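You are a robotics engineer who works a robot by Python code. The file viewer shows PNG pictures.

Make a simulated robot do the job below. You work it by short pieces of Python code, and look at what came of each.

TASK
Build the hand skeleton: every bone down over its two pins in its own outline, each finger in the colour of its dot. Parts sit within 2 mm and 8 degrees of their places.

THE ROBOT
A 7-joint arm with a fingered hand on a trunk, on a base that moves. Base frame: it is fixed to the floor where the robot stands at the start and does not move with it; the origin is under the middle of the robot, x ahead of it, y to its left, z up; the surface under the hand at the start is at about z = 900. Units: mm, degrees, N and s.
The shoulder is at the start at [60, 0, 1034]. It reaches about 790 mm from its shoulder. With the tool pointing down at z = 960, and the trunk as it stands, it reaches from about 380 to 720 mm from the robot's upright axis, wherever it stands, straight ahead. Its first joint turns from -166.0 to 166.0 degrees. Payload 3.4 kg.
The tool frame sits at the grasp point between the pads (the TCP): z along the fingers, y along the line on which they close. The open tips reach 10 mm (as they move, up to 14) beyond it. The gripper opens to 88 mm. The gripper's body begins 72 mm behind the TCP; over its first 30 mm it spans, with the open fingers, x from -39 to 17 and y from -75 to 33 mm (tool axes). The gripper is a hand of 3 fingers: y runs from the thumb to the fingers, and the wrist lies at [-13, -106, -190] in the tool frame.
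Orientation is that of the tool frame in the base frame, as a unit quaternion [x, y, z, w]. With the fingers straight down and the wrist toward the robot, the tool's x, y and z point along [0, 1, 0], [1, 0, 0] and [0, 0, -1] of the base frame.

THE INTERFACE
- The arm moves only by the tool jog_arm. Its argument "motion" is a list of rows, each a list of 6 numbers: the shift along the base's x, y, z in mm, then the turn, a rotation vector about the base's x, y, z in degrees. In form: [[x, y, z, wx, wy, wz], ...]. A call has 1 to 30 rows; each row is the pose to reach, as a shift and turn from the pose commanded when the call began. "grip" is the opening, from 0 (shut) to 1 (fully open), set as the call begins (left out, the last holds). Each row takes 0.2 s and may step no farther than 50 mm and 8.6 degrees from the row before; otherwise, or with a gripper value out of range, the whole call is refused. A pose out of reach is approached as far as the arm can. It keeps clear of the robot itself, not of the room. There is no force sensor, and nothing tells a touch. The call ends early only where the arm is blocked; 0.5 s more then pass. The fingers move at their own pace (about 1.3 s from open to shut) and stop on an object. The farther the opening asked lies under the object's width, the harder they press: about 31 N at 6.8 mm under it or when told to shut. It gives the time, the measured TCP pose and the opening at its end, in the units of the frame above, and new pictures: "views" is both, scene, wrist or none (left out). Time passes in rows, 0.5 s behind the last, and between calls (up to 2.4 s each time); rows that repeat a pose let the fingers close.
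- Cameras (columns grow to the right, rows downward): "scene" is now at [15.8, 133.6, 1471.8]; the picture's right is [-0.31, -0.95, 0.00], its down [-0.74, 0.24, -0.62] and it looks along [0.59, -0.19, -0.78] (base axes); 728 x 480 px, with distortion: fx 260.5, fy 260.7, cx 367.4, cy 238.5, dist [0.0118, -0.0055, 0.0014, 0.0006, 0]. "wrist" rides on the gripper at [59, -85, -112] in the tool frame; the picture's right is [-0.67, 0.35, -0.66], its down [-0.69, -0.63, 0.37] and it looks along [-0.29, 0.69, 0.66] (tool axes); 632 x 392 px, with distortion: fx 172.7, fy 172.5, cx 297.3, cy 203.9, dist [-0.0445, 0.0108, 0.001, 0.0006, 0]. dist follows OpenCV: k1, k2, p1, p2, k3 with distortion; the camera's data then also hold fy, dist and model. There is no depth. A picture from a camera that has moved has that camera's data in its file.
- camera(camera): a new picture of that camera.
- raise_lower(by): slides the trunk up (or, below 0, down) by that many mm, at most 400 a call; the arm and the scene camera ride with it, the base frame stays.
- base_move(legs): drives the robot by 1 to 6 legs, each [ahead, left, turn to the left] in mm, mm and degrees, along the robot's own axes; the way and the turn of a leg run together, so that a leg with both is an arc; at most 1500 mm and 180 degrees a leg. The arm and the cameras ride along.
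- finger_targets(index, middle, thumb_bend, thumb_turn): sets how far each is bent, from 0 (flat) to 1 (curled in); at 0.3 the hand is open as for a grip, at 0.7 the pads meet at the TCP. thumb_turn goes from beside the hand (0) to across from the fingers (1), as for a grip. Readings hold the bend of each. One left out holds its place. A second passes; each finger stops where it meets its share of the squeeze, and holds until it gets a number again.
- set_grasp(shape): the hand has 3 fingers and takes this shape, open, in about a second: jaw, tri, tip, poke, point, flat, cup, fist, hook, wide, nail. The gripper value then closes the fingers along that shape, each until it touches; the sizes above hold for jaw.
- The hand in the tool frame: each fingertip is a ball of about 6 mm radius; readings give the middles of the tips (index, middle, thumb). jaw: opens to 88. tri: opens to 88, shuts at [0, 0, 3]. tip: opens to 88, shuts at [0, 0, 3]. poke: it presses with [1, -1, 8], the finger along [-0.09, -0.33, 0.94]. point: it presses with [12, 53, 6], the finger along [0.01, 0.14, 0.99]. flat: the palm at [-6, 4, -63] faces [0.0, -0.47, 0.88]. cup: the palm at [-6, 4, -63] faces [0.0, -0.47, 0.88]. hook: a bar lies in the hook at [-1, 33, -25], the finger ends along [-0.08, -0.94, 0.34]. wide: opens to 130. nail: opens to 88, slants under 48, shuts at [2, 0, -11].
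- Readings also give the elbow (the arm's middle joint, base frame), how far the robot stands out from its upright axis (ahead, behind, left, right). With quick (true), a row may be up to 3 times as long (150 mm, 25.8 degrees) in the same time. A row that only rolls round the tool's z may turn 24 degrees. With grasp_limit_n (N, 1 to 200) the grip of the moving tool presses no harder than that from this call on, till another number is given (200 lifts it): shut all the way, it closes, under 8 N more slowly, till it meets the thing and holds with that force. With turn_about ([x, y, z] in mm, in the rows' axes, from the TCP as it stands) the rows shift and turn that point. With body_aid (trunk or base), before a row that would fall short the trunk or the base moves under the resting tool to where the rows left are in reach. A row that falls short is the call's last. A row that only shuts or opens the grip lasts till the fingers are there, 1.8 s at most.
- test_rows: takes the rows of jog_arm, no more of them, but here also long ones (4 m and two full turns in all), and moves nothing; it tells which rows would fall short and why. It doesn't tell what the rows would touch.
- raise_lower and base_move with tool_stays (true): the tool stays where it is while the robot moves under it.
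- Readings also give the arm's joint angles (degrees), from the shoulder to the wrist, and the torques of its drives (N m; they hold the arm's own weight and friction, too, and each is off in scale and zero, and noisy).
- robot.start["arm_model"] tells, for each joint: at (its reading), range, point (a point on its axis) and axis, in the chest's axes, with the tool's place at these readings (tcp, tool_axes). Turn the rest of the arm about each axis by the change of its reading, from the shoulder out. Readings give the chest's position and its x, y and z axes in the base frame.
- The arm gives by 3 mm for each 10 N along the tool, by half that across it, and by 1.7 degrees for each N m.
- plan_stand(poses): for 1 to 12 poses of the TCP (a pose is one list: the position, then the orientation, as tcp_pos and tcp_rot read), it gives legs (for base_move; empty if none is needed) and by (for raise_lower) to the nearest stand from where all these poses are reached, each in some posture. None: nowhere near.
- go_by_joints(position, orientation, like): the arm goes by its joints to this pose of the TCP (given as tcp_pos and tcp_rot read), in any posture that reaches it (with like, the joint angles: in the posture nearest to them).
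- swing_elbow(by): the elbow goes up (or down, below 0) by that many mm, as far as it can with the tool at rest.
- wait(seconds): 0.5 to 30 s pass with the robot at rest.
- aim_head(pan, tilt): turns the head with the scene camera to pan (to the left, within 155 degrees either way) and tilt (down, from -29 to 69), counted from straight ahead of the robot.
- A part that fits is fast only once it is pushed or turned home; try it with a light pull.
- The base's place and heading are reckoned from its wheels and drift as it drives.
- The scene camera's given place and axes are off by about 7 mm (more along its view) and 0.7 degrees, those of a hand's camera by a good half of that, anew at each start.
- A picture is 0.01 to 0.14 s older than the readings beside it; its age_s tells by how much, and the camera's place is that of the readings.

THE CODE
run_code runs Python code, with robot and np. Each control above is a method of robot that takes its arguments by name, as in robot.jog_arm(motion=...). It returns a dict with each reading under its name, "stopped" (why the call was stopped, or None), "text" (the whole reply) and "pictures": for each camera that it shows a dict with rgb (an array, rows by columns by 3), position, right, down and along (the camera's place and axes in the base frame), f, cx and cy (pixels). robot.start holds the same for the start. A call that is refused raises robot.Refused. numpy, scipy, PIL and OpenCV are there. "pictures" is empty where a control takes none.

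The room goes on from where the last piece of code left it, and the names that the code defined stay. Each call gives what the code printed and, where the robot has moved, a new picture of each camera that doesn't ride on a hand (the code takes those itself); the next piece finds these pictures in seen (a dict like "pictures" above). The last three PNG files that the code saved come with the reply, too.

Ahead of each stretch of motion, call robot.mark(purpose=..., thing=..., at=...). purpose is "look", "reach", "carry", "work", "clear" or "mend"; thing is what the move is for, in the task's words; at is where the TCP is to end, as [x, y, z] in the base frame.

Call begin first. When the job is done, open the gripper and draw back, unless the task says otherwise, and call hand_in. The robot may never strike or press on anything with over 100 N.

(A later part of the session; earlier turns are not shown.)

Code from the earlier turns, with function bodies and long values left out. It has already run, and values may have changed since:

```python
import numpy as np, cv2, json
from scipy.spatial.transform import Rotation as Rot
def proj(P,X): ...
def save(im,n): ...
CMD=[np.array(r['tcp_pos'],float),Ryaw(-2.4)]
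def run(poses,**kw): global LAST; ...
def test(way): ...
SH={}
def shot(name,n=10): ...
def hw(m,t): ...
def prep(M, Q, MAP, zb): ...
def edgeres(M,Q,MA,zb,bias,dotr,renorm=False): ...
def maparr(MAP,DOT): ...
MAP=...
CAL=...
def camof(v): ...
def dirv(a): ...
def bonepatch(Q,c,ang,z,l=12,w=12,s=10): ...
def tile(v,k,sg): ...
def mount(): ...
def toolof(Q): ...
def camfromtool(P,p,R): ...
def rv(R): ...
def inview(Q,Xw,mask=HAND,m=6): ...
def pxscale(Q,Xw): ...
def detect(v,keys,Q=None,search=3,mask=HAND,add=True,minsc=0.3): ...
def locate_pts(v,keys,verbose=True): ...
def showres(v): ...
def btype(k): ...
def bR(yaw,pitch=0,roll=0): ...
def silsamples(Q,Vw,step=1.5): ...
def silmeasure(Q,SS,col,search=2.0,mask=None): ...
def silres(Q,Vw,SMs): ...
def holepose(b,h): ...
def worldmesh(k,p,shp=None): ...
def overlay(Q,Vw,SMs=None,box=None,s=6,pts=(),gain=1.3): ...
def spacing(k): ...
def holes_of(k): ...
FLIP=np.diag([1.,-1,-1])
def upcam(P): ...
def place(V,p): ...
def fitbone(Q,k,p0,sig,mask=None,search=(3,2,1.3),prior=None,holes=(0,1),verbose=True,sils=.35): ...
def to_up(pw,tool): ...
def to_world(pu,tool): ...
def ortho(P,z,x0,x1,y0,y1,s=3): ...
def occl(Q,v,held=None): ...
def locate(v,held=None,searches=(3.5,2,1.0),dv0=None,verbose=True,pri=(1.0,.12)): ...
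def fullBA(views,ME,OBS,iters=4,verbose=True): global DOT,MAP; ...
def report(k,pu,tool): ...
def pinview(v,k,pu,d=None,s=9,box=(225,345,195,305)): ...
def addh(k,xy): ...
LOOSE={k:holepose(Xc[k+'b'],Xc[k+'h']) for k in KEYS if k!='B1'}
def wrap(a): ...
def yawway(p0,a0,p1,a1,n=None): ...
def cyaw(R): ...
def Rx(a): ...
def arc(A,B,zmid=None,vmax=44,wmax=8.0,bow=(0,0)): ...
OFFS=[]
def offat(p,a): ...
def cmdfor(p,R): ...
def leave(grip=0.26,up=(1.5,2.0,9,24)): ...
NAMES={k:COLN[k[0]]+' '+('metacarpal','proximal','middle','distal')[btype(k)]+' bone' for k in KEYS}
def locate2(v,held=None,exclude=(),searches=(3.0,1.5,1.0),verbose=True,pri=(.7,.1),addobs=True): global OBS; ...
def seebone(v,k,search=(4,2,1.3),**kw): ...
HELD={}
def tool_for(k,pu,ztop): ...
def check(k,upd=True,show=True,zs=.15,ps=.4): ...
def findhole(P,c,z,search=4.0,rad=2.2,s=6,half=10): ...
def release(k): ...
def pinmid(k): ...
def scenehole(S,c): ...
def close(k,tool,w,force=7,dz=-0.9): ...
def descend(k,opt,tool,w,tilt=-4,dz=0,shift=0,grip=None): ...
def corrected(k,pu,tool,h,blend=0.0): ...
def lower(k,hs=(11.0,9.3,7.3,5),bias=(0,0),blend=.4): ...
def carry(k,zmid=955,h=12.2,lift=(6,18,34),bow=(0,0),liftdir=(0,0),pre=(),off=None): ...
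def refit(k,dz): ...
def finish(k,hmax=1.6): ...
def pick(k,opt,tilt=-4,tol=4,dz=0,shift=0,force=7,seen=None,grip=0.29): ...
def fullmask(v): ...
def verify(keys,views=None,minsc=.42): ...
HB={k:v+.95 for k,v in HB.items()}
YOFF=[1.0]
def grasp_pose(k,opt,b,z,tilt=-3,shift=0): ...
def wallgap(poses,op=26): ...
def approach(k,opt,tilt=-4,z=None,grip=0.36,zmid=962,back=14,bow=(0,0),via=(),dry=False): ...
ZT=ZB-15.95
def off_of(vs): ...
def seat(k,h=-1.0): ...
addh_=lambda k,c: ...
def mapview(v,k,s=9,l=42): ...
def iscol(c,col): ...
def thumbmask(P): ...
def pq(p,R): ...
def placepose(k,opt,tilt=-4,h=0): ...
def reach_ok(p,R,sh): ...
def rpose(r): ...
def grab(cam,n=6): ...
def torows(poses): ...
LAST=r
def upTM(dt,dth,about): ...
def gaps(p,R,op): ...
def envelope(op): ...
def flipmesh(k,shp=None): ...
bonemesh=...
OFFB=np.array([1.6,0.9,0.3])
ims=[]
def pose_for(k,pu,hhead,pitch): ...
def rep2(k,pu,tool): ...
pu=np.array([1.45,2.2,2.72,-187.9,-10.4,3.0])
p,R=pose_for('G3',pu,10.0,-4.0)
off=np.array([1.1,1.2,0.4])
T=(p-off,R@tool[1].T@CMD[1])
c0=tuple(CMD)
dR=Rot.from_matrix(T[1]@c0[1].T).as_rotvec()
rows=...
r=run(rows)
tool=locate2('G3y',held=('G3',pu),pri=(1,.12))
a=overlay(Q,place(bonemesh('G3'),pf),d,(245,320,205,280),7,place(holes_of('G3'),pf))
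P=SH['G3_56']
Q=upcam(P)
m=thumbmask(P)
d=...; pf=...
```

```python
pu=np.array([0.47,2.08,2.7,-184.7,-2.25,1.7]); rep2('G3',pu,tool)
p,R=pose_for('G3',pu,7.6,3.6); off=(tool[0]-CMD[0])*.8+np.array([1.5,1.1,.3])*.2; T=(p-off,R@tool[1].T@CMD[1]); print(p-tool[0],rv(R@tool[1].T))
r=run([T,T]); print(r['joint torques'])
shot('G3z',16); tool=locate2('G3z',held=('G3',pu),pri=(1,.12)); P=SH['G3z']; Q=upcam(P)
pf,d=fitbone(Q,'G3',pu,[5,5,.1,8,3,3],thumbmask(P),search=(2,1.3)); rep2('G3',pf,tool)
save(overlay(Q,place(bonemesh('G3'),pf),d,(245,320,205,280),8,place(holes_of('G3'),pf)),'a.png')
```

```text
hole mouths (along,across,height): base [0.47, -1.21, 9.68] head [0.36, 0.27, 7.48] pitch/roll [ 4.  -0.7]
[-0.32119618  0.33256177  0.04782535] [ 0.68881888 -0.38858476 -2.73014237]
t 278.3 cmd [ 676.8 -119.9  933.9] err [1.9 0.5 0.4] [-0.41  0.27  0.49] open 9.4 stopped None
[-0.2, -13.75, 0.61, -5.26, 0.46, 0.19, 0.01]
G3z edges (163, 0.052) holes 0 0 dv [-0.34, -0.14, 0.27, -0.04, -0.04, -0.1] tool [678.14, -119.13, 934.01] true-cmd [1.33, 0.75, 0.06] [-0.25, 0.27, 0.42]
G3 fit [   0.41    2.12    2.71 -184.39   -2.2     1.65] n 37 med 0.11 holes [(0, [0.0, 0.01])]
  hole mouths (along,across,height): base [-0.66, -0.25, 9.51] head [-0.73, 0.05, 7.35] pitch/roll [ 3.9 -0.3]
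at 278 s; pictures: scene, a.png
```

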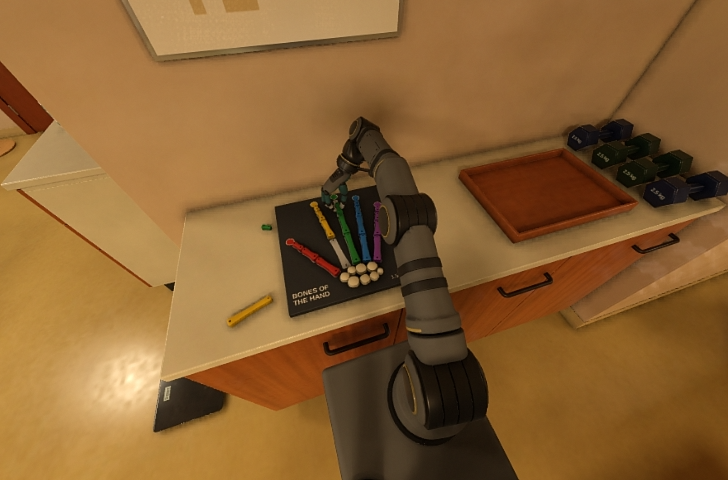

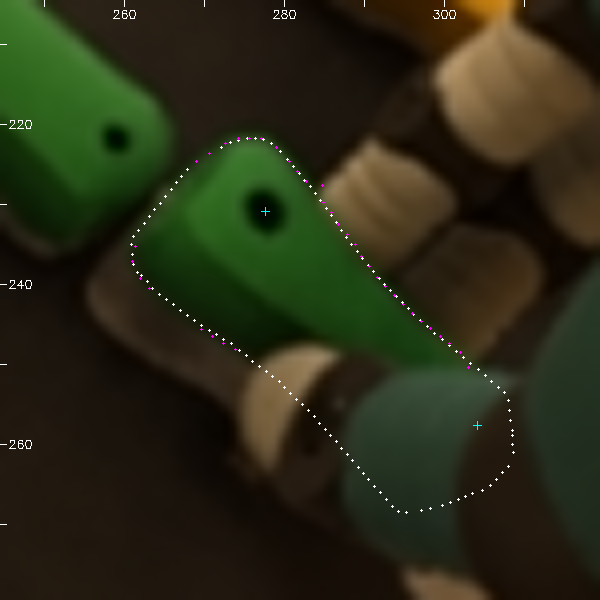

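```python
HELD['pu0']=pf.copy(); HELD['pu']=pf.copy(); off=(tool[0]-CMD[0])*.7+np.array([1.7,1.0,.3])*.3
robot.mark(purpose='work',thing=NAMES['G3']+' onto its two pins',at=pose_for('G3',pf,0,0)[0].round().tolist())
rows=[]
for h,pt in((7.2,2.6),(6.5,1.2),(5.4,0),(4.0,0)):
    p,R=pose_for('G3',pf,h,pt); rows.append((p-off,R@tool[1].T@CMD[1]))
r=run(rows); print(r['joint torques']); save(check('G3',ps=3),'a.png')
```

```text
t 279.4 cmd [ 676.8 -119.9  929.5] err [1.3 1.  0.7] [-0.26  0.14  0.39] open 9.4 stopped None
[-0.5, -13.37, 0.79, -5.0, 0.5, 0.05, 0.01]
G3_58 edges (163, 0.048) holes 0 0 dv [-0.56, 0.71, 0.42, -0.05, -0.03, -0.05] tool [677.6, -118.75, 930.4] true-cmd [0.84, 1.17, 0.91] [-0.13, 0.2, 0.4]
G3 fit [   0.39    2.31    2.71 -183.87   -1.88    1.73] n 26 med 0.13 holes [(0, [0.02, -0.03])]
   change since grasp [-0.01  0.2   0.    0.52  0.32  0.07] free [ 0.28  1.19  0.08 -0.79 -3.19  4.68] tips [[0.5, -0.5, -0.6], [-0.8, -0.6, -1.1], [0.5, -1.8, -0.2]]
G3 holes (along,across,height over seat) base (-0.6, -0.03, 4.85) head (-0.6, 0.25, 4.7) pitch/roll [0.3 0.2]
at 279 s; pictures: scene, a.png
```

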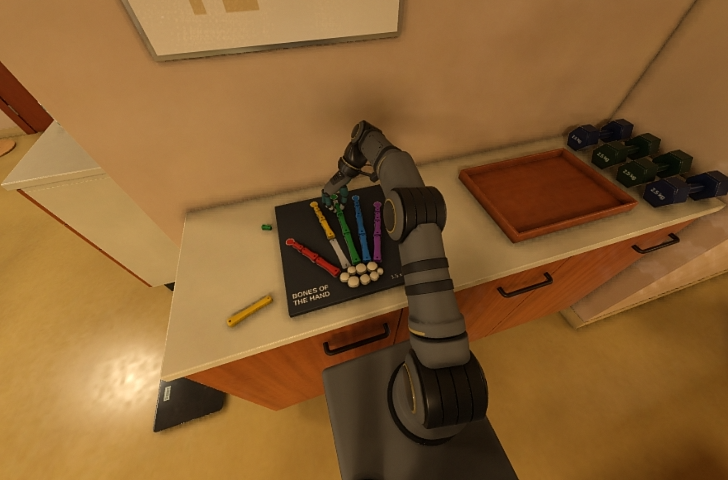

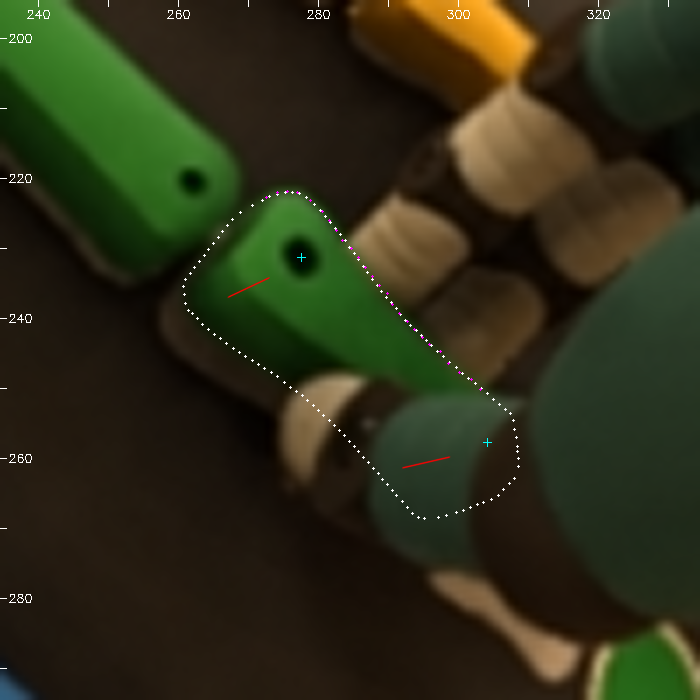

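```python
RELG=0.26; finish('G3',hmax=1.9)
```

```text
t 280.1 cmd [ 676.8 -119.9  923.7] err [1.6 2.5 2.1] [-0.14  0.14  0.38] open 7.3 stopped None
[-0.58, -10.92, 1.0, -3.97, 0.3, 0.05, -0.04]
G3_59 edges (158, 0.042) holes 0 0 dv [-0.49, 0.08, 0.36, 0.01, 0.07, -0.06] tool [677.8, -118.57, 926.28] true-cmd [1.04, 1.35, 2.56] [-0.13, 0.18, 0.37]
G3 fit [  -0.09    2.6     2.72 -184.27   -2.16    1.76] n 29 med 0.25 holes [(0, [0.03, -0.04])]
   change since grasp [-0.49  0.49  0.02  0.12  0.03  0.11] free [ 0.27  2.29  1.16 -1.19 -3.13  5.11] tips [[0.0, -1.7, -0.3], [-1.0, -1.6, 0.0], [-0.8, -2.1, 0.4]]
G3 holes (along,across,height over seat) base (0.09, 0.02, 0.64) head (0.09, 0.07, 0.67) pitch/roll [-0.   0.3]
t 281.4 cmd [ 676.8 -119.9  947.7] err [ 1.8  2.3 -0.2] [-0.26  0.14  0.39] open 22.9 stopped None
G3r edges (166, 0.045) holes 0 0 dv [-0.05, -0.28, 0.11, -0.06, -0.03, -0.13] tool [677.83, -117.62, 948.02] true-cmd [1.07, 2.3, 0.3] [-0.08, 0.2, 0.42]
placed G3 offset [0.35 0.34 0.64] 28
at 281 s; pictures: scene, a.png
```

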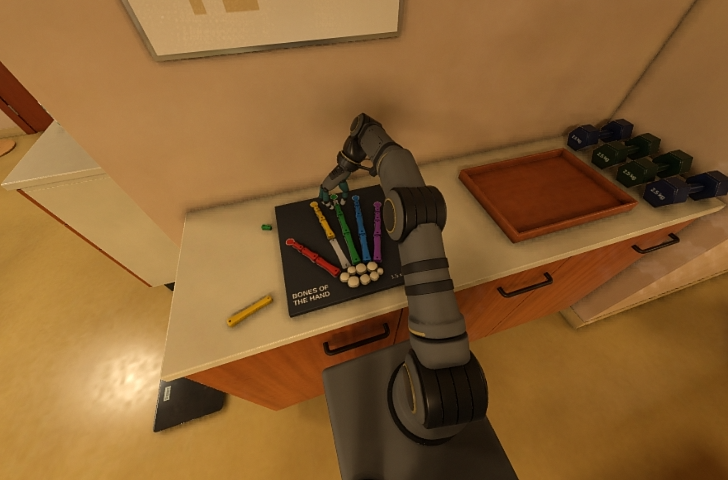

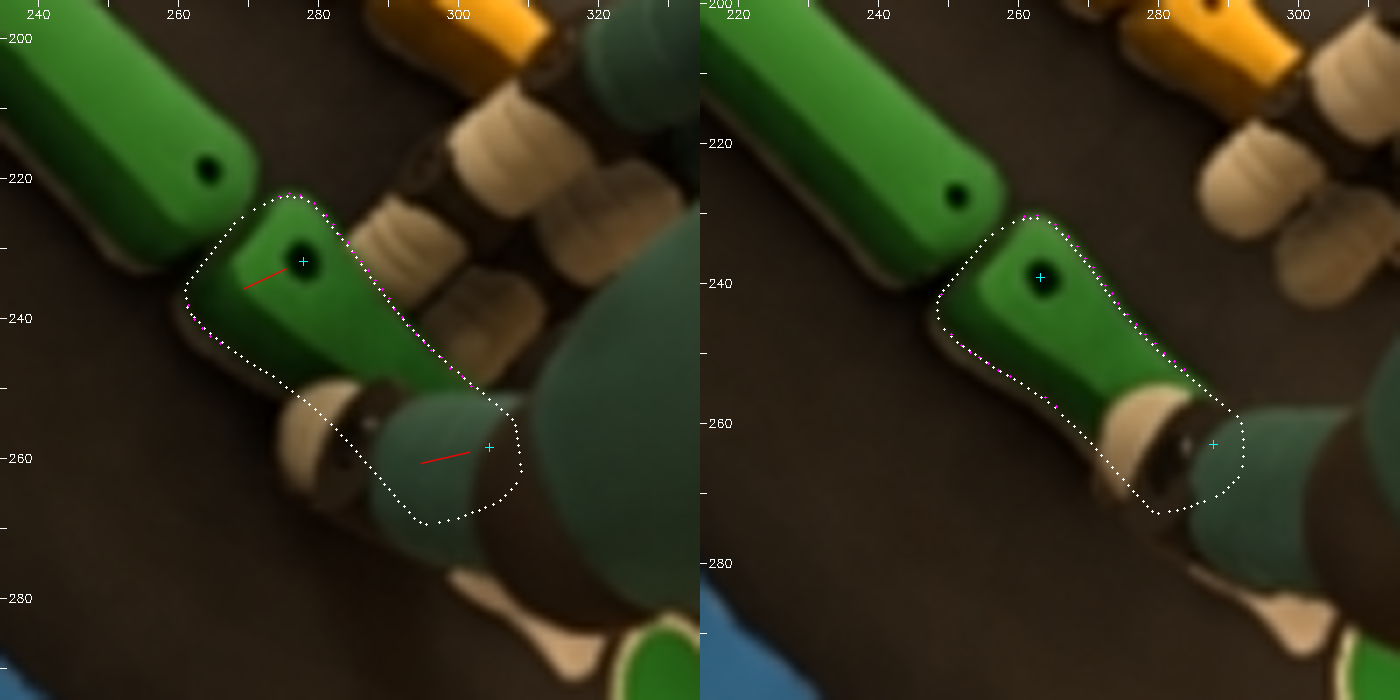

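```python
YOFF[0]=0.5; OFFC=np.array([2.0,0.8,0.3])
approach('G4','R',tilt=-2.5,grip=0.27,zmid=958); shot('G4a'); seen_=seebone('G4a','G4',search=(5,3,1.5,1.3))
Q=camof('G4a'); im=overlay(Q,place(bonemesh('G4'),seen_[1]),seen_[2],(235,345,150,300),6,place(holes_of('G4'),seen_[1]))
for x in range(640,770,8):
    for y,c in((61,(255,255,0)),(55,(0,255,255)),(49,(255,0,255))): cv2.circle(im,tuple(((proj(Q,np.array([x,y,CAL['zb']]))-[235,150]+.5)*6).astype(int).tolist()),2,c,-1)
save(im,'a.png')
p,R=grasp_pose('G4','R',seen_[1],ZT+10.5,-2.5); print([(p+R@np.array(c)).round(1) for c in((-9,18,3),(-9.5,24.5,-5.5))],LAST['fingertips'])
```

```text
rows 17 wall gap [81.8  9. ]
t 285.2 cmd [686.9  95.9 942.8] err [1.4 2.4 0.4] [ 0.06 -0.18  0.32] open 24.2 stopped None
G4a edges (53, 0.064) holes 0 0 dv [0.42, -0.76, 0.51, -0.03, -0.01, 0.03] tool [689.37, 97.55, 943.59] true-cmd [2.49, 1.62, 0.8] [-0.01, -0.37, 0.37]
G4 fit [ 700.78   90.26  912.04 -118.43    0.     -0.  ] n 33 med 0.09 holes [(0, [-0.11, -0.04]), (1, [0.1, 0.07])]
   moved [-0.07 -0.22 -0.02]
[array([712.8,  73.3, 908.4]), array([717.9,  70. , 917.2])] [[4.2, 18.3, 2.6], [-9.2, 18.0, 3.2], [0.7, -17.7, 2.3]]
at 285 s; pictures: scene, a.png
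```

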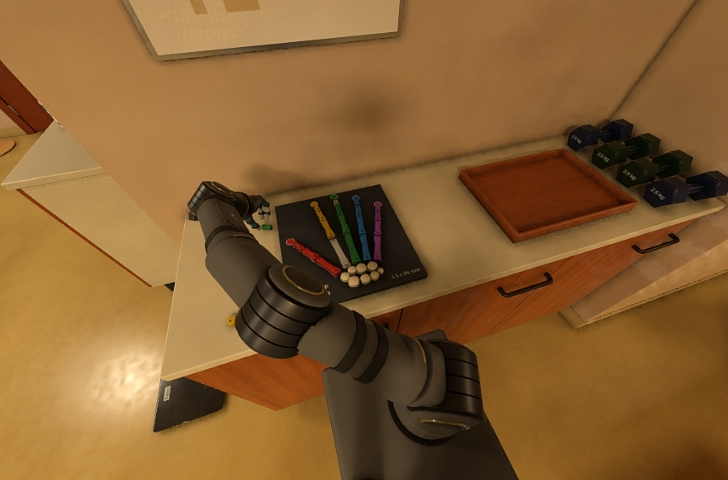

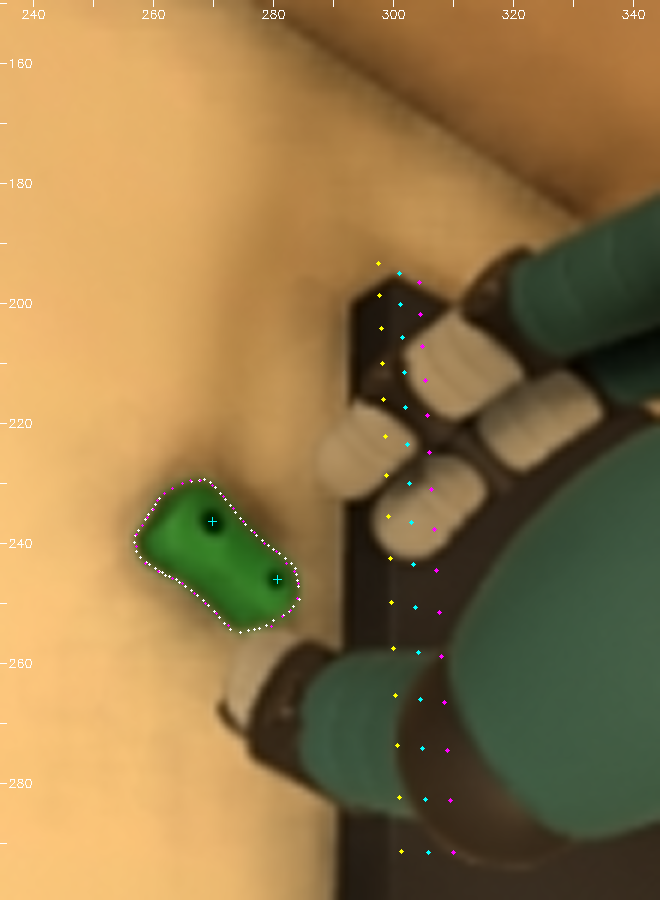

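```python
YOFF[0]=0.3; pick('G4','R',tilt=-2.5,dz=-1.1,force=6,seen=seen_,grip=None,shift=-0.3)
```

```text
t 286.8 cmd [698.9  89.1 910.1] err [0.5 2.3 1.9] [0.08 0.1  0.4 ] open 24.6 stopped None
[[4.2, 18.3, 2.6], [-9.2, 18.0, 3.2], [0.7, -17.7, 2.3]] [-0.31, -11.11, -3.47, -4.42, -0.13, -0.07, 0.04]
G4b edges (38, 0.076) holes 0 0 dv [0.95, 0.16, -0.51, 0.1, -0.03, 0.03] tool [701.09, 91.37, 910.22] true-cmd [2.17, 2.25, 0.1] [0.07, 0.01, 0.39]
G4 fit [ 700.67   90.17  912.04 -119.21    0.      0.  ] n 37 med 0.16 holes [(0, [-0.09, -0.13]), (1, [0.3, 0.01])]
   moved [-0.11 -0.09 -0.78]
   in hand before closing [ -1.26  -0.27   1.81 179.2    0.09  -2.13]
t 288.2 cmd [698.9  89.1 910.1] err [0.2 2.5 1.8] [0.08 0.1  0.4 ] open 9.0 stopped None
[[4.7, 10.1, 2.6], [-9.7, 7.9, 2.7], [0.4, -12.4, 2.4]] [0.02, -11.15, -3.78, -4.04, -0.2, -0.24, 0.02]
G4c edges (40, 0.08) holes 0 0 dv [0.9, 0.25, -0.47, 0.11, -0.02, 0.02] tool [700.77, 91.68, 910.19] true-cmd [1.85, 2.56, 0.07] [0.08, 0.03, 0.4]
G4 fit [ -1.14   2.2    1.83 174.47   0.1   -2.11] n 30 med 0.13 holes [(0, [-0.08, -0.0])]
G4 fit [ -0.88   2.56   2.37 174.77   0.78  -2.78] n 30 med 0.07 holes [(0, [-0.01, 0.0])]
   tip heights over the counter [7.9 7.7 7.2]
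at 288 s; pictures: scene, a.png
```

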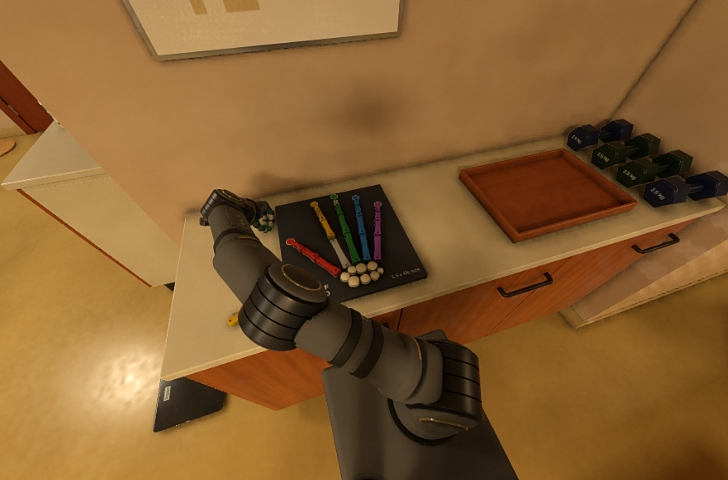

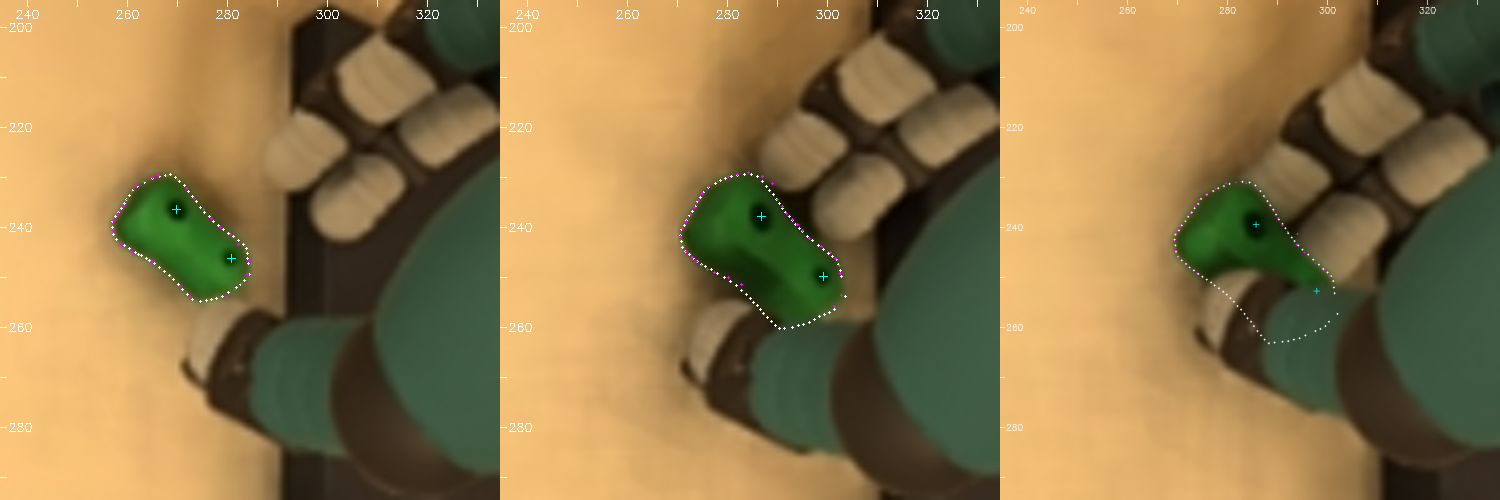

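```python
OFFS[:]=[o for o in OFFS if o[0][2]>925]; OFFB=np.array([1.3,1.0,0.2]); carry('G4',zmid=960,lift=(6,20,38)); save(check('G4',ps=.8),'b.png'); print(LAST['joint angles'],LAST['elbow'])
```

```text
would fall short: row 20, 21, 22, 23 (row 20: the arm is stretched; short by 4.0 mm and 3.0 degrees; the last pose is in reach with the trunk moved by 50.0 mm; with body_aid the robot looks for a place from which the rows are in reach)
fingertips at the last pose, as now bent (base frame): [[709.0, -112.0, 936.0], [724.0, -114.0, 936.0], [715.0, -134.0, 936.0]]
Traceback (most recent call last):
  File "code156", line 1, in <module>
    OFFS[:]=[o for o in OFFS if o[0][2]>925]; OFFB=np.array([1.3,1.0,0.2]); carry('G4',zmid=960,lift=(6,20,38)); save(check('G4',ps=.8),'b.png'); print(LAST['joint angles'],LAST['elbow'])
                                                                            ~~~~~^^^^^^^^^^^^^^^^^^^^^^^^^^^^^^
  File "code50", line 16, in carry
    if 'every row is in reach' not in t: print(t); raise RuntimeError('reach')
                                                   ^^^^^^^^^^^^^^^^^^^^^^^^^^^
RuntimeError: reach
at 288 s; pictures: scene
```

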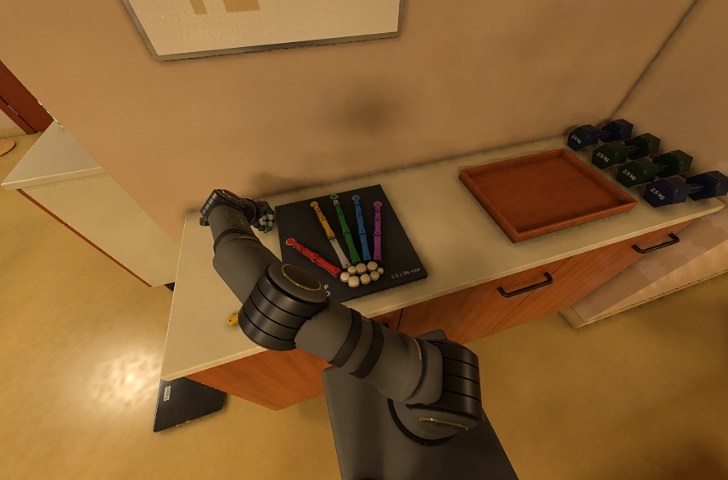

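```python
k='G4'; p,R=tool_for(k,HELD['pu'],CAL['zb']+HB[btype(k)]); print(p,cyaw(R),LAST['trunk travel left (down, up)'],LAST['chest position'])
def ok(dzt,extra,h,dy=0):
    A=(CMD[0]+[0,0,0],CMD[1]); T=(p-OFFB+[extra,dy,h-dzt],R); rows=arc(A,T,None,vmax=80,wmax=16)
    return 'every row is in reach' in test(rows)
for dzt in(40,55,70,80): print(dzt,[(e,ok(dzt,e,12),ok(dzt,e,26)) for e in(0,5,10,15,20)])
print('base right 60',[(e,ok(0,e,12,60)) for e in(0,5,10,15,20)])
```

```text
[ 714.95373163 -120.99278666  926.24691732] 92.43460951013998 [-507.0, 83.0] [106.1, -139.0, 1033.3]
40 [(0, True, True), (5, False, False), (10, False, False), (15, False, False), (20, False, False)]
55 [(0, True, True), (5, True, False), (10, False, False), (15, False, False), (20, False, False)]
70 [(0, True, True), (5, True, True), (10, False, False), (15, False, False), (20, False, False)]
80 [(0, True, True), (5, True, True), (10, False, False), (15, False, False), (20, False, False)]
base right 60 [(0, True), (5, True), (10, False), (15, False), (20, False)]
at 288 s; pictures: scene
```

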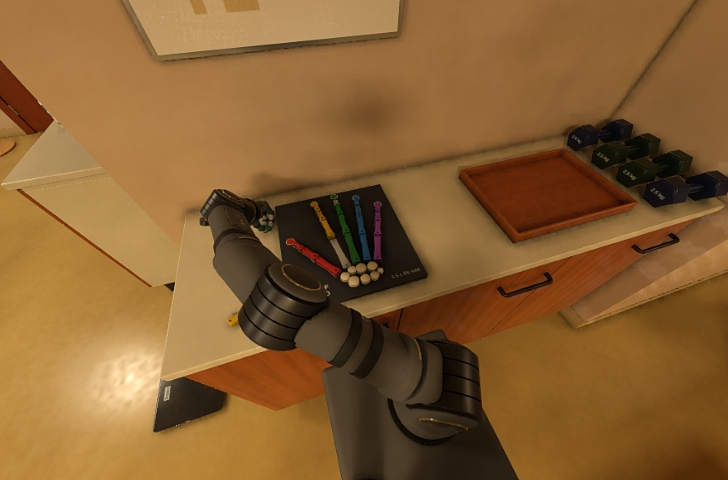

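```python
r0=LAST; robot.mark(purpose='carry',thing=NAMES['G4'],at=p.round().tolist())
r=robot.raise_lower(by=75); LAST=r; print(r['text'])
dch=np.array(r['chest position'])-np.array(r0['chest position']); print(dch,rpose(r)[0]-rpose(r0)[0])
CMD[0]=CMD[0]+[0,0,75]
shot('G4l'); P=SH['G4l']; pu,d=fitbone(upcam(P),'G4',HELD['pu'],[5,5,.1,8,.8,.5],thumbmask(P),search=(3,1.5,1.2),prior=HELD['pu0'])
assert len(d)>15 and abs(rpose(r)[0][2]-CMD[0][2])<4 and not r['stopped']
HELD['pu']=pu
carry('G4',zmid=None,lift=()); save(check('G4',ps=.8),'b.png'); print(LAST['joint angles'],LAST['elbow'])
```

```text
clock: 289.8
tcp_pos: [700.1, 90.9, 985.2]
tcp_rot: [0.859, 0.511, 0.008, 0.016]
opening: 8.1
shape: jaw
bend: [0.67, 0.68, 0.64, 1.0]
fingertips: [[5.6, 8.7, 3.3], [-10.3, 8.5, 3.9], [0.4, -12.4, 2.4]]
joint angles: [-62.2, 55.9, -48.8, 67.3, 5.9, 47.7, 59.6]
joint torques: [-0.13, -12.71, -4.26, -4.19, -0.22, -0.28, 0.0]
elbow: [304.5, 43.4, 1235.8]
trunk travel left (down, up): [-582.0, 8.0]
robot x, y, heading: [105.6, -141.9, -2.6]
stands out: [619.0, 258.0, 377.0, 254.0]
chest position: [106.1, -140.0, 1108.4]
chest axes: [[0.999, -0.0444, 0.0001], [0.0444, 0.999, -0.0012], [-0.0001, 0.0012, 1.0]]
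head pan, tilt: [-17.8, 51.4]
[ 0.  -1.  75.1] [ 1.49860145  0.80261677 73.3       ]
G4 fit [ -0.84   2.55   1.84 175.32   1.89  -2.18] n 27 med 0.24 holes [(0, [-0.16, -0.02])]
t 294.1 cmd [ 714.  -121.6  938.2] err [1.3 2.8 1.2] [-0.18  0.26  0.37] open 6.3 stopped None
[[5.6, 8.7, 3.3], [-9.0, 7.1, 4.2], [-0.6, -12.6, 2.4]] [-0.12, -14.12, 2.07, -4.21, 0.48, 0.01, 0.03]
G4_60 edges (141, 0.04) holes 0 0 dv [-0.24, -0.17, -0.04, -0.1, 0.03, -0.06] tool [714.59, -119.94, 938.54] true-cmd [0.55, 1.68, 0.31] [-0.22, 0.39, 0.38]
G4 fit [ -0.07   4.17   1.82 175.91   0.12  -1.68] n 27 med 0.38 holes [(0, [0.26, -0.36])]
   change since grasp [ 1.07  1.96 -0.01  1.44  0.02  0.43] free [ 0.79  2.02 -0.67  0.08 -0.82  7.64] tips [[0.9, -1.4, 0.7], [0.7, -0.8, 1.5], [-1.0, -0.2, 0.0]]
G4 holes (along,across,height over seat) base (-1.4, -1.11, 11.99) head (-1.41, -0.95, 12.45) pitch/roll [-1.7  0.3]
[18.2, 72.3, 36.6, 35.9, 4.1, 80.1, -99.7] [411.7, -216.7, 1161.1]
at 294 s; pictures: scene, b.png
```

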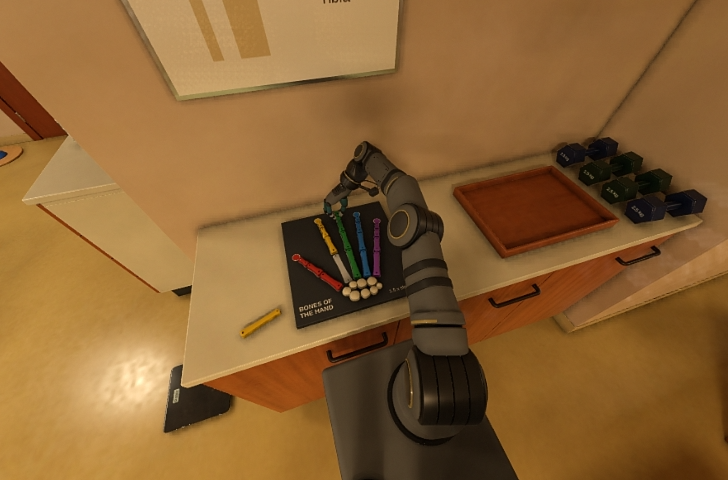

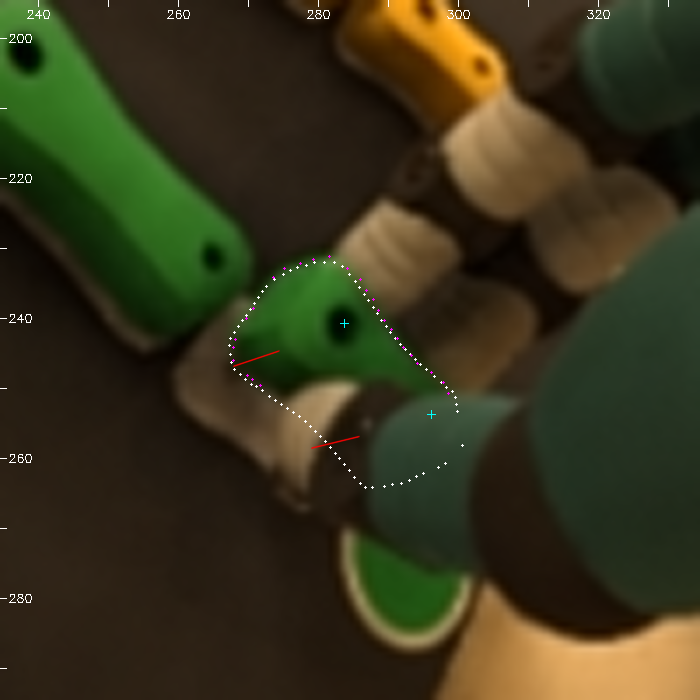

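```python
shot('G4x',24); tool=HELD['tool']; P=SH['G4x']; Q=upcam(P); m=thumbmask(P)
for z in (-0.6,0.0,0.6,1.2,1.8):
    pf,d=fitbone(Q,'G4',[-0.5,3,z,175,0,5],[5,5,.05,8,10,15],m,search=(2,1.3),verbose=False); e=silres(Q,place(bonemesh('G4'),pf),d); print(z,pf.round(2),len(d),np.sqrt(np.mean(np.clip(e,-.8,.8)**2)).round(3)); rep2('G4',pf,tool)
    if z==0.6: a=overlay(Q,place(bonemesh('G4'),pf),d,(260,310,220,270),8,place(holes_of('G4'),pf))
save(np.hstack([cv2.resize((np.clip(SH[v]['rgb'][220:270,260:310]/255*1.6,0,1)**.7*255).astype(np.uint8),a.shape[1::-1],interpolation=cv2.INTER_CUBIC) for v in('G4c','G4l','G4x')]+[a]),'a.png')
```

```text
-0.6 [ -1.09   3.1   -0.6  175.85   1.66   6.06] 27 0.345
  hole mouths (along,across,height): base [-0.39, 1.81, 9.97] head [-0.39, 1.96, 10.01] pitch/roll [-0.2  8.1]
0.0 [ -0.82   3.48   0.   175.73   1.34   6.07] 27 0.323
  hole mouths (along,across,height): base [-0.58, 1.39, 10.5] head [-0.58, 1.52, 10.63] pitch/roll [-0.5  8.1]
0.6 [ -0.56   3.85   0.6  175.66   0.82   6.17] 25 0.315
  hole mouths (along,across,height): base [-0.71, 1.02, 11.02] head [-0.71, 1.12, 11.28] pitch/roll [-1.   8.2]
1.2 [ -0.29   4.31   1.2  175.02   0.53   6.09] 25 0.281
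  hole mouths (along,across,height): base [-0.89, 0.59, 11.56] head [-0.89, 0.52, 11.89] pitch/roll [-1.3  8.1]
1.8 [ -0.01   4.77   1.8  174.46   0.35   6.17] 26 0.306
  hole mouths (along,across,height): base [-1.1, 0.19, 12.11] head [-1.11, -0.04, 12.49] pitch/roll [-1.4  8.2]
at 294 s; pictures: a.png
```

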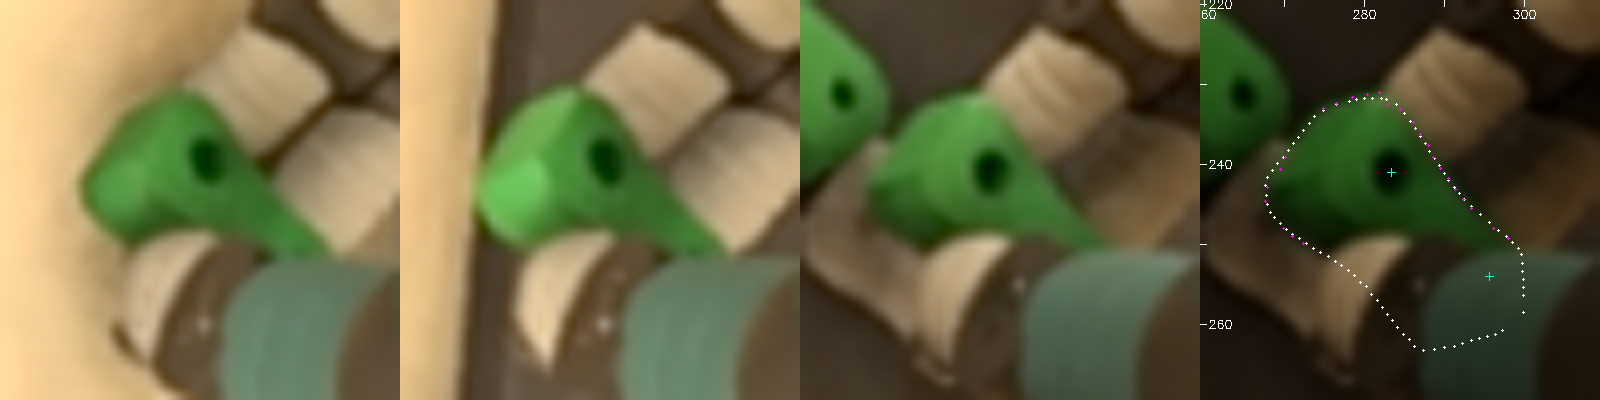

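```python
def pose_mouth(k,pu,h,roll=0,pitch=0):
    Rb=bR(MAP[k][2],pitch,roll); H=HB[btype(k)]; o=np.r_[pinmid(k),CAL['zb']+h]+Rb@[0,0,H]; U=Rb@bR(*pu[3:6]).T
    return o-U@pu[:3],U@FLIP
pu=np.array([-0.69,3.66,0.3,175.7,1.1,6.1]); off=(tool[0]-CMD[0])*.8+np.array([1.2,1.2,.3])*.2
rows=[]
for h,ro in((11.1,4.5),(10.9,1.0)):
    p,R=pose_mouth('G4',pu,h,ro); rows.append((p-off,R@tool[1].T@CMD[1]))
t=test(rows); print(t[:150]); assert 'every row' in t
robot.mark(purpose='work',thing=NAMES['G4']+' onto its two pins',at=pose_mouth('G4',pu,0)[0].round().tolist())
r=run(rows); print(r['joint torques'],r['fingertips'])
shot('G4y',16); tool=locate2('G4y',held=('G4',pu),pri=(1,.12)); P=SH['G4y']; Q=upcam(P)
for z in(-.5,.3):
    pf,d=fitbone(Q,'G4',np.r_[pu[:2],z,pu[3:]],[5,5,.05,8,2,8],thumbmask(P),search=(2,1.3)); rep2('G4',pf,tool)
a=overlay(Q,place(bonemesh('G4'),pf),d,(260,310,220,270),8,place(holes_of('G4'),pf))
save(np.hstack([cv2.resize((np.clip(SH[v]['rgb'][220:270,260:310]/255*1.6,0,1)**.7*255).astype(np.uint8),a.shape[1::-1],interpolation=cv2.INTER_CUBIC) for v in('G4x','G4y')]+[a]),'a.png')
```

```text
every row is in reach
fingertips at the last pose, as now bent (base frame): [[710.0, -112.0, 934.0], [724.0, -114.0, 933.0], [716.0, -134.0, 936.0]]
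t 295.0 cmd [ 714.7 -121.4  938. ] err [1.5 2.  0.1] [0.02 0.05 0.24] open 5.7 stopped None
[-0.38, -13.8, 1.66, -4.8, 0.35, 0.13, 0.05] [[5.6, 8.7, 3.3], [-9.0, 7.1, 4.2], [-0.6, -12.6, 2.4]]
G4y edges (161, 0.048) holes 0 0 dv [-0.07, -0.76, -0.21, -0.06, -0.07, -0.09] tool [715.8, -119.89, 938.39] true-cmd [1.08, 1.51, 0.43] [0.09, 0.14, 0.15]
G4 fit [ -0.9    3.06  -0.5  176.67   1.5    5.25] n 31 med 0.27 holes [(0, [-0.0, -0.01])]
  hole mouths (along,across,height): base [0.53, 0.27, 10.19] head [0.53, 0.47, 10.14] pitch/roll [0.2 0.4]
G4 fit [ -0.56   3.59   0.3  176.35   0.97   5.38] n 33 med 0.22 holes [(0, [0.01, 0.0])]
  hole mouths (along,across,height): base [0.33, -0.14, 10.95] head [0.33, -0.02, 11.05] pitch/roll [-0.4  0.6]
at 295 s; pictures: scene, a.png
```

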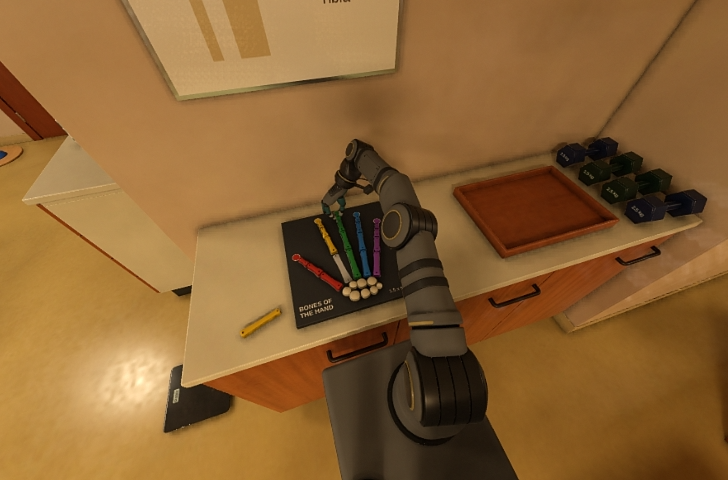

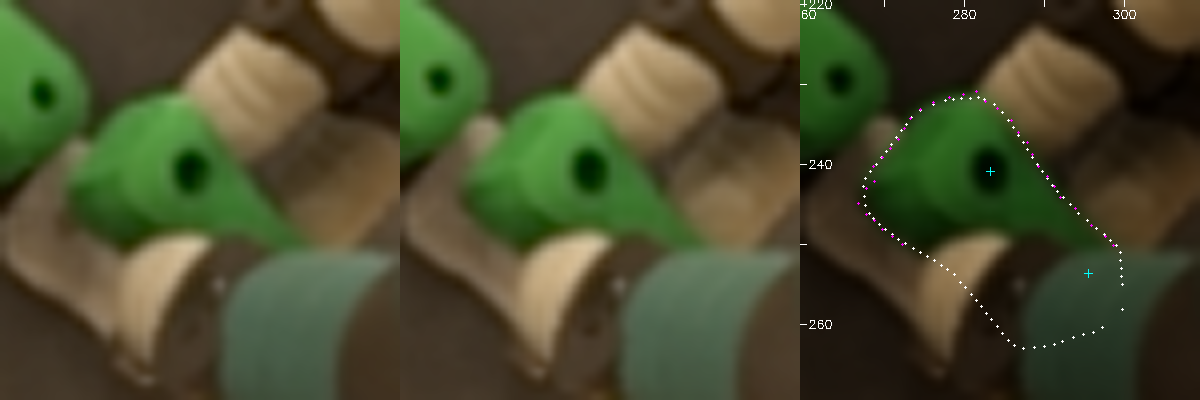

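```python
pf=np.array([-0.68,3.4,0.0,176.4,1.1,5.35]); HELD['pu0']=pf.copy(); HELD['pu']=pf.copy(); c0=CMD[0].copy()
r=run([(c0+[-.15,-.05,dz],CMD[1]) for dz in(-.9,-2.0,-3.8,-6.0)]); print(r['joint torques']); save(check('G4',ps=2),'a.png')
```

```text
t 296.1 cmd [ 714.6 -121.4  932. ] err [ 2.   2.1 -0.1] [0.02 0.05 0.24] open 5.7 stopped None
[-0.55, -14.0, 1.8, -4.89, 0.44, 0.05, -0.01]
G4_61 edges (150, 0.05) holes 0 0 dv [-0.27, 0.31, 0.22, -0.13, -0.04, -0.11] tool [716.02, -119.54, 932.69] true-cmd [1.46, 1.91, 0.74] [0.01, 0.15, 0.11]
G4 fit [ -0.67   3.49   0.01 175.96   1.05   5.35] n 29 med 0.18 holes [(0, [0.0, -0.0])]
   change since grasp [ 0.01  0.09  0.01 -0.44 -0.05  0.  ] free [ 0.46  1.32 -1.82  0.91  0.06  8.24] tips [[0.9, -1.4, 0.7], [0.7, -0.8, 1.5], [-1.0, -0.2, 0.0]]
G4 holes (along,across,height over seat) base (0.56, 0.23, 4.97) head (0.56, 0.24, 5.05) pitch/roll [-0.3  0.5]
at 296 s; pictures: scene, a.png
```

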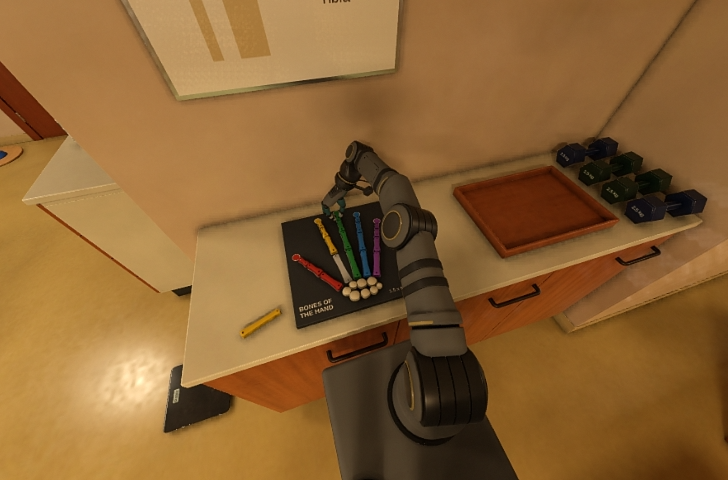

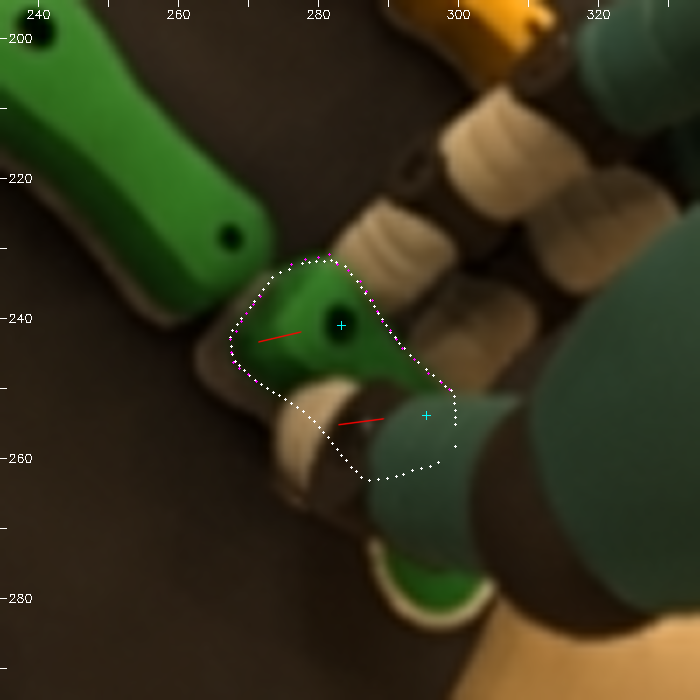

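```python
RELG=0.25; finish('G4',hmax=1.9)
```

```text
t 296.8 cmd [ 714.6 -121.4  925.9] err [3.2 1.9 2.4] [0.02 0.05 0.24] open 5.7 stopped None
[0.51, -12.57, 1.06, -3.29, 0.05, 0.05, -0.03]
G4_62 edges (139, 0.056) holes 0 0 dv [-1.4, 0.31, -0.04, -0.04, -0.03, -0.01] tool [715.78, -119.74, 927.38] true-cmd [1.21, 1.7, 1.43] [0.14, 0.1, 0.15]
G4 fit [ -1.12   3.05   0.02 174.98   1.13   5.24] n 21 med 0.22 holes [(0, [-0.05, 0.03])]
   change since grasp [-0.44 -0.35  0.02 -1.42  0.03 -0.11] free [ 0.44  1.42 -0.95  0.3   0.66  7.09] tips [[0.9, -1.4, 0.7], [0.7, -0.8, 1.5], [-1.0, -0.2, 0.0]]
G4 holes (along,across,height over seat) base (0.75, 0.61, -0.38) head (0.75, 0.37, -0.29) pitch/roll [-0.3  0.5]
t 298.1 cmd [ 714.6 -121.4  949.9] err [ 2.   1.1 -0.8] [0.02 0.05 0.24] open 18.8 stopped None
G4r edges (169, 0.043) holes 0 0 dv [-0.3, -0.11, -0.16, -0.11, -0.01, -0.04] tool [715.84, -120.49, 949.26] true-cmd [1.27, 0.96, -0.68] [0.12, 0.09, 0.11]
placed G4 offset [ 0.83  0.37 -0.09] 16
at 298 s; pictures: scene, a.png
```

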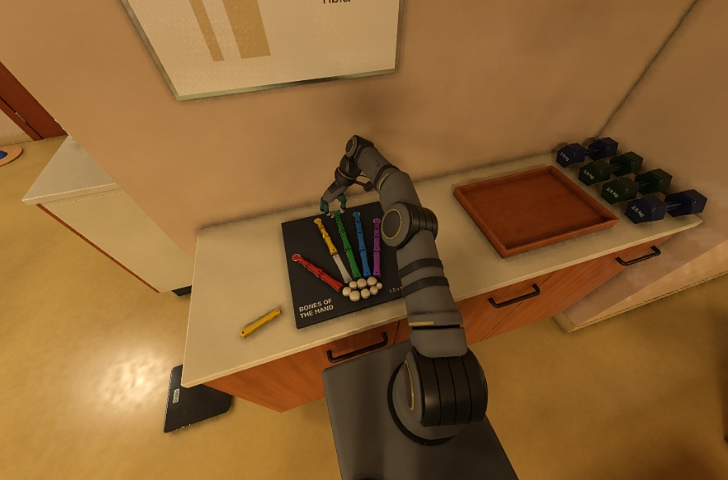

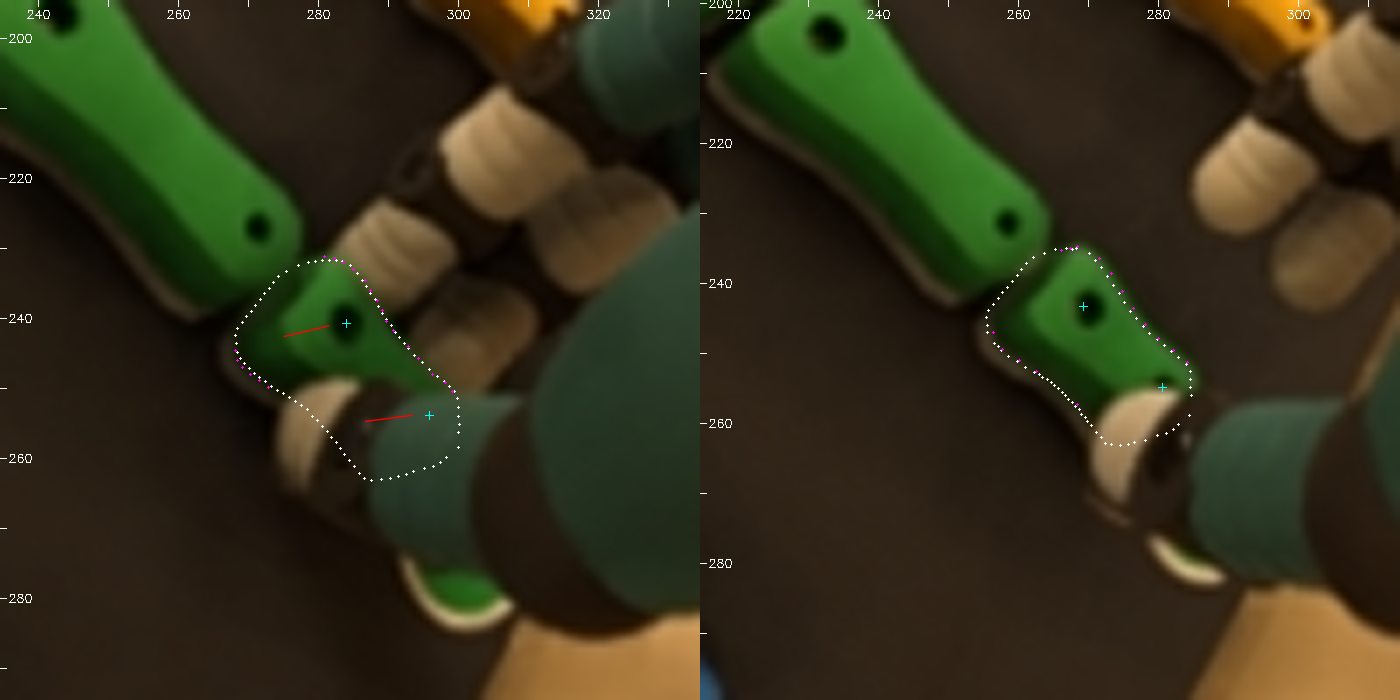

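```python
YOFF[0]=1.0; OFFC=np.array([1.9,0.8,0.3])
print(reach_ok(*grasp_pose('Y1','R',LOOSE['Y1'],ZT+11,-3),0),reach_ok(*placepose('Y1','R',-3),0))
approach('Y1','R',tilt=-3,grip=0.30,zmid=962); shot('Y1a'); seen_=seebone('Y1a','Y1',search=(5,3,1.5,1.3))
save(overlay(camof('Y1a'),place(bonemesh('Y1'),seen_[1]),seen_[2],(210,335,175,300),6,place(holes_of('Y1'),seen_[1])),'a.png'); print(LAST['joint angles'])
```

```text
True True
rows 11 wall gap [67.8  9. ]
t 302.2 cmd [443.3 149.1 942.8] err [ 0.3  2.1 -0.1] [0.2  0.18 0.03] open 23.0 stopped None
Y1a edges 0 holes 0 0 dv [0.0, 0.0, 0.0, 0.0, 0.0, 0.0] tool [444.0, 151.7, 943.1] true-cmd [0.7, 2.59, 0.31] [0.31, 0.16, 0.14]
Y1 fit [457.58 156.39 913.35 -73.48   0.    -0.  ] n 91 med 0.13 holes [(0, [-0.05, 0.14])]
   moved [ 0.76 -0.09  0.04]
[-15.0, 16.5, 44.7, 131.3, -89.4, 33.3, 114.5]
at 302 s; pictures: scene, a.png
```

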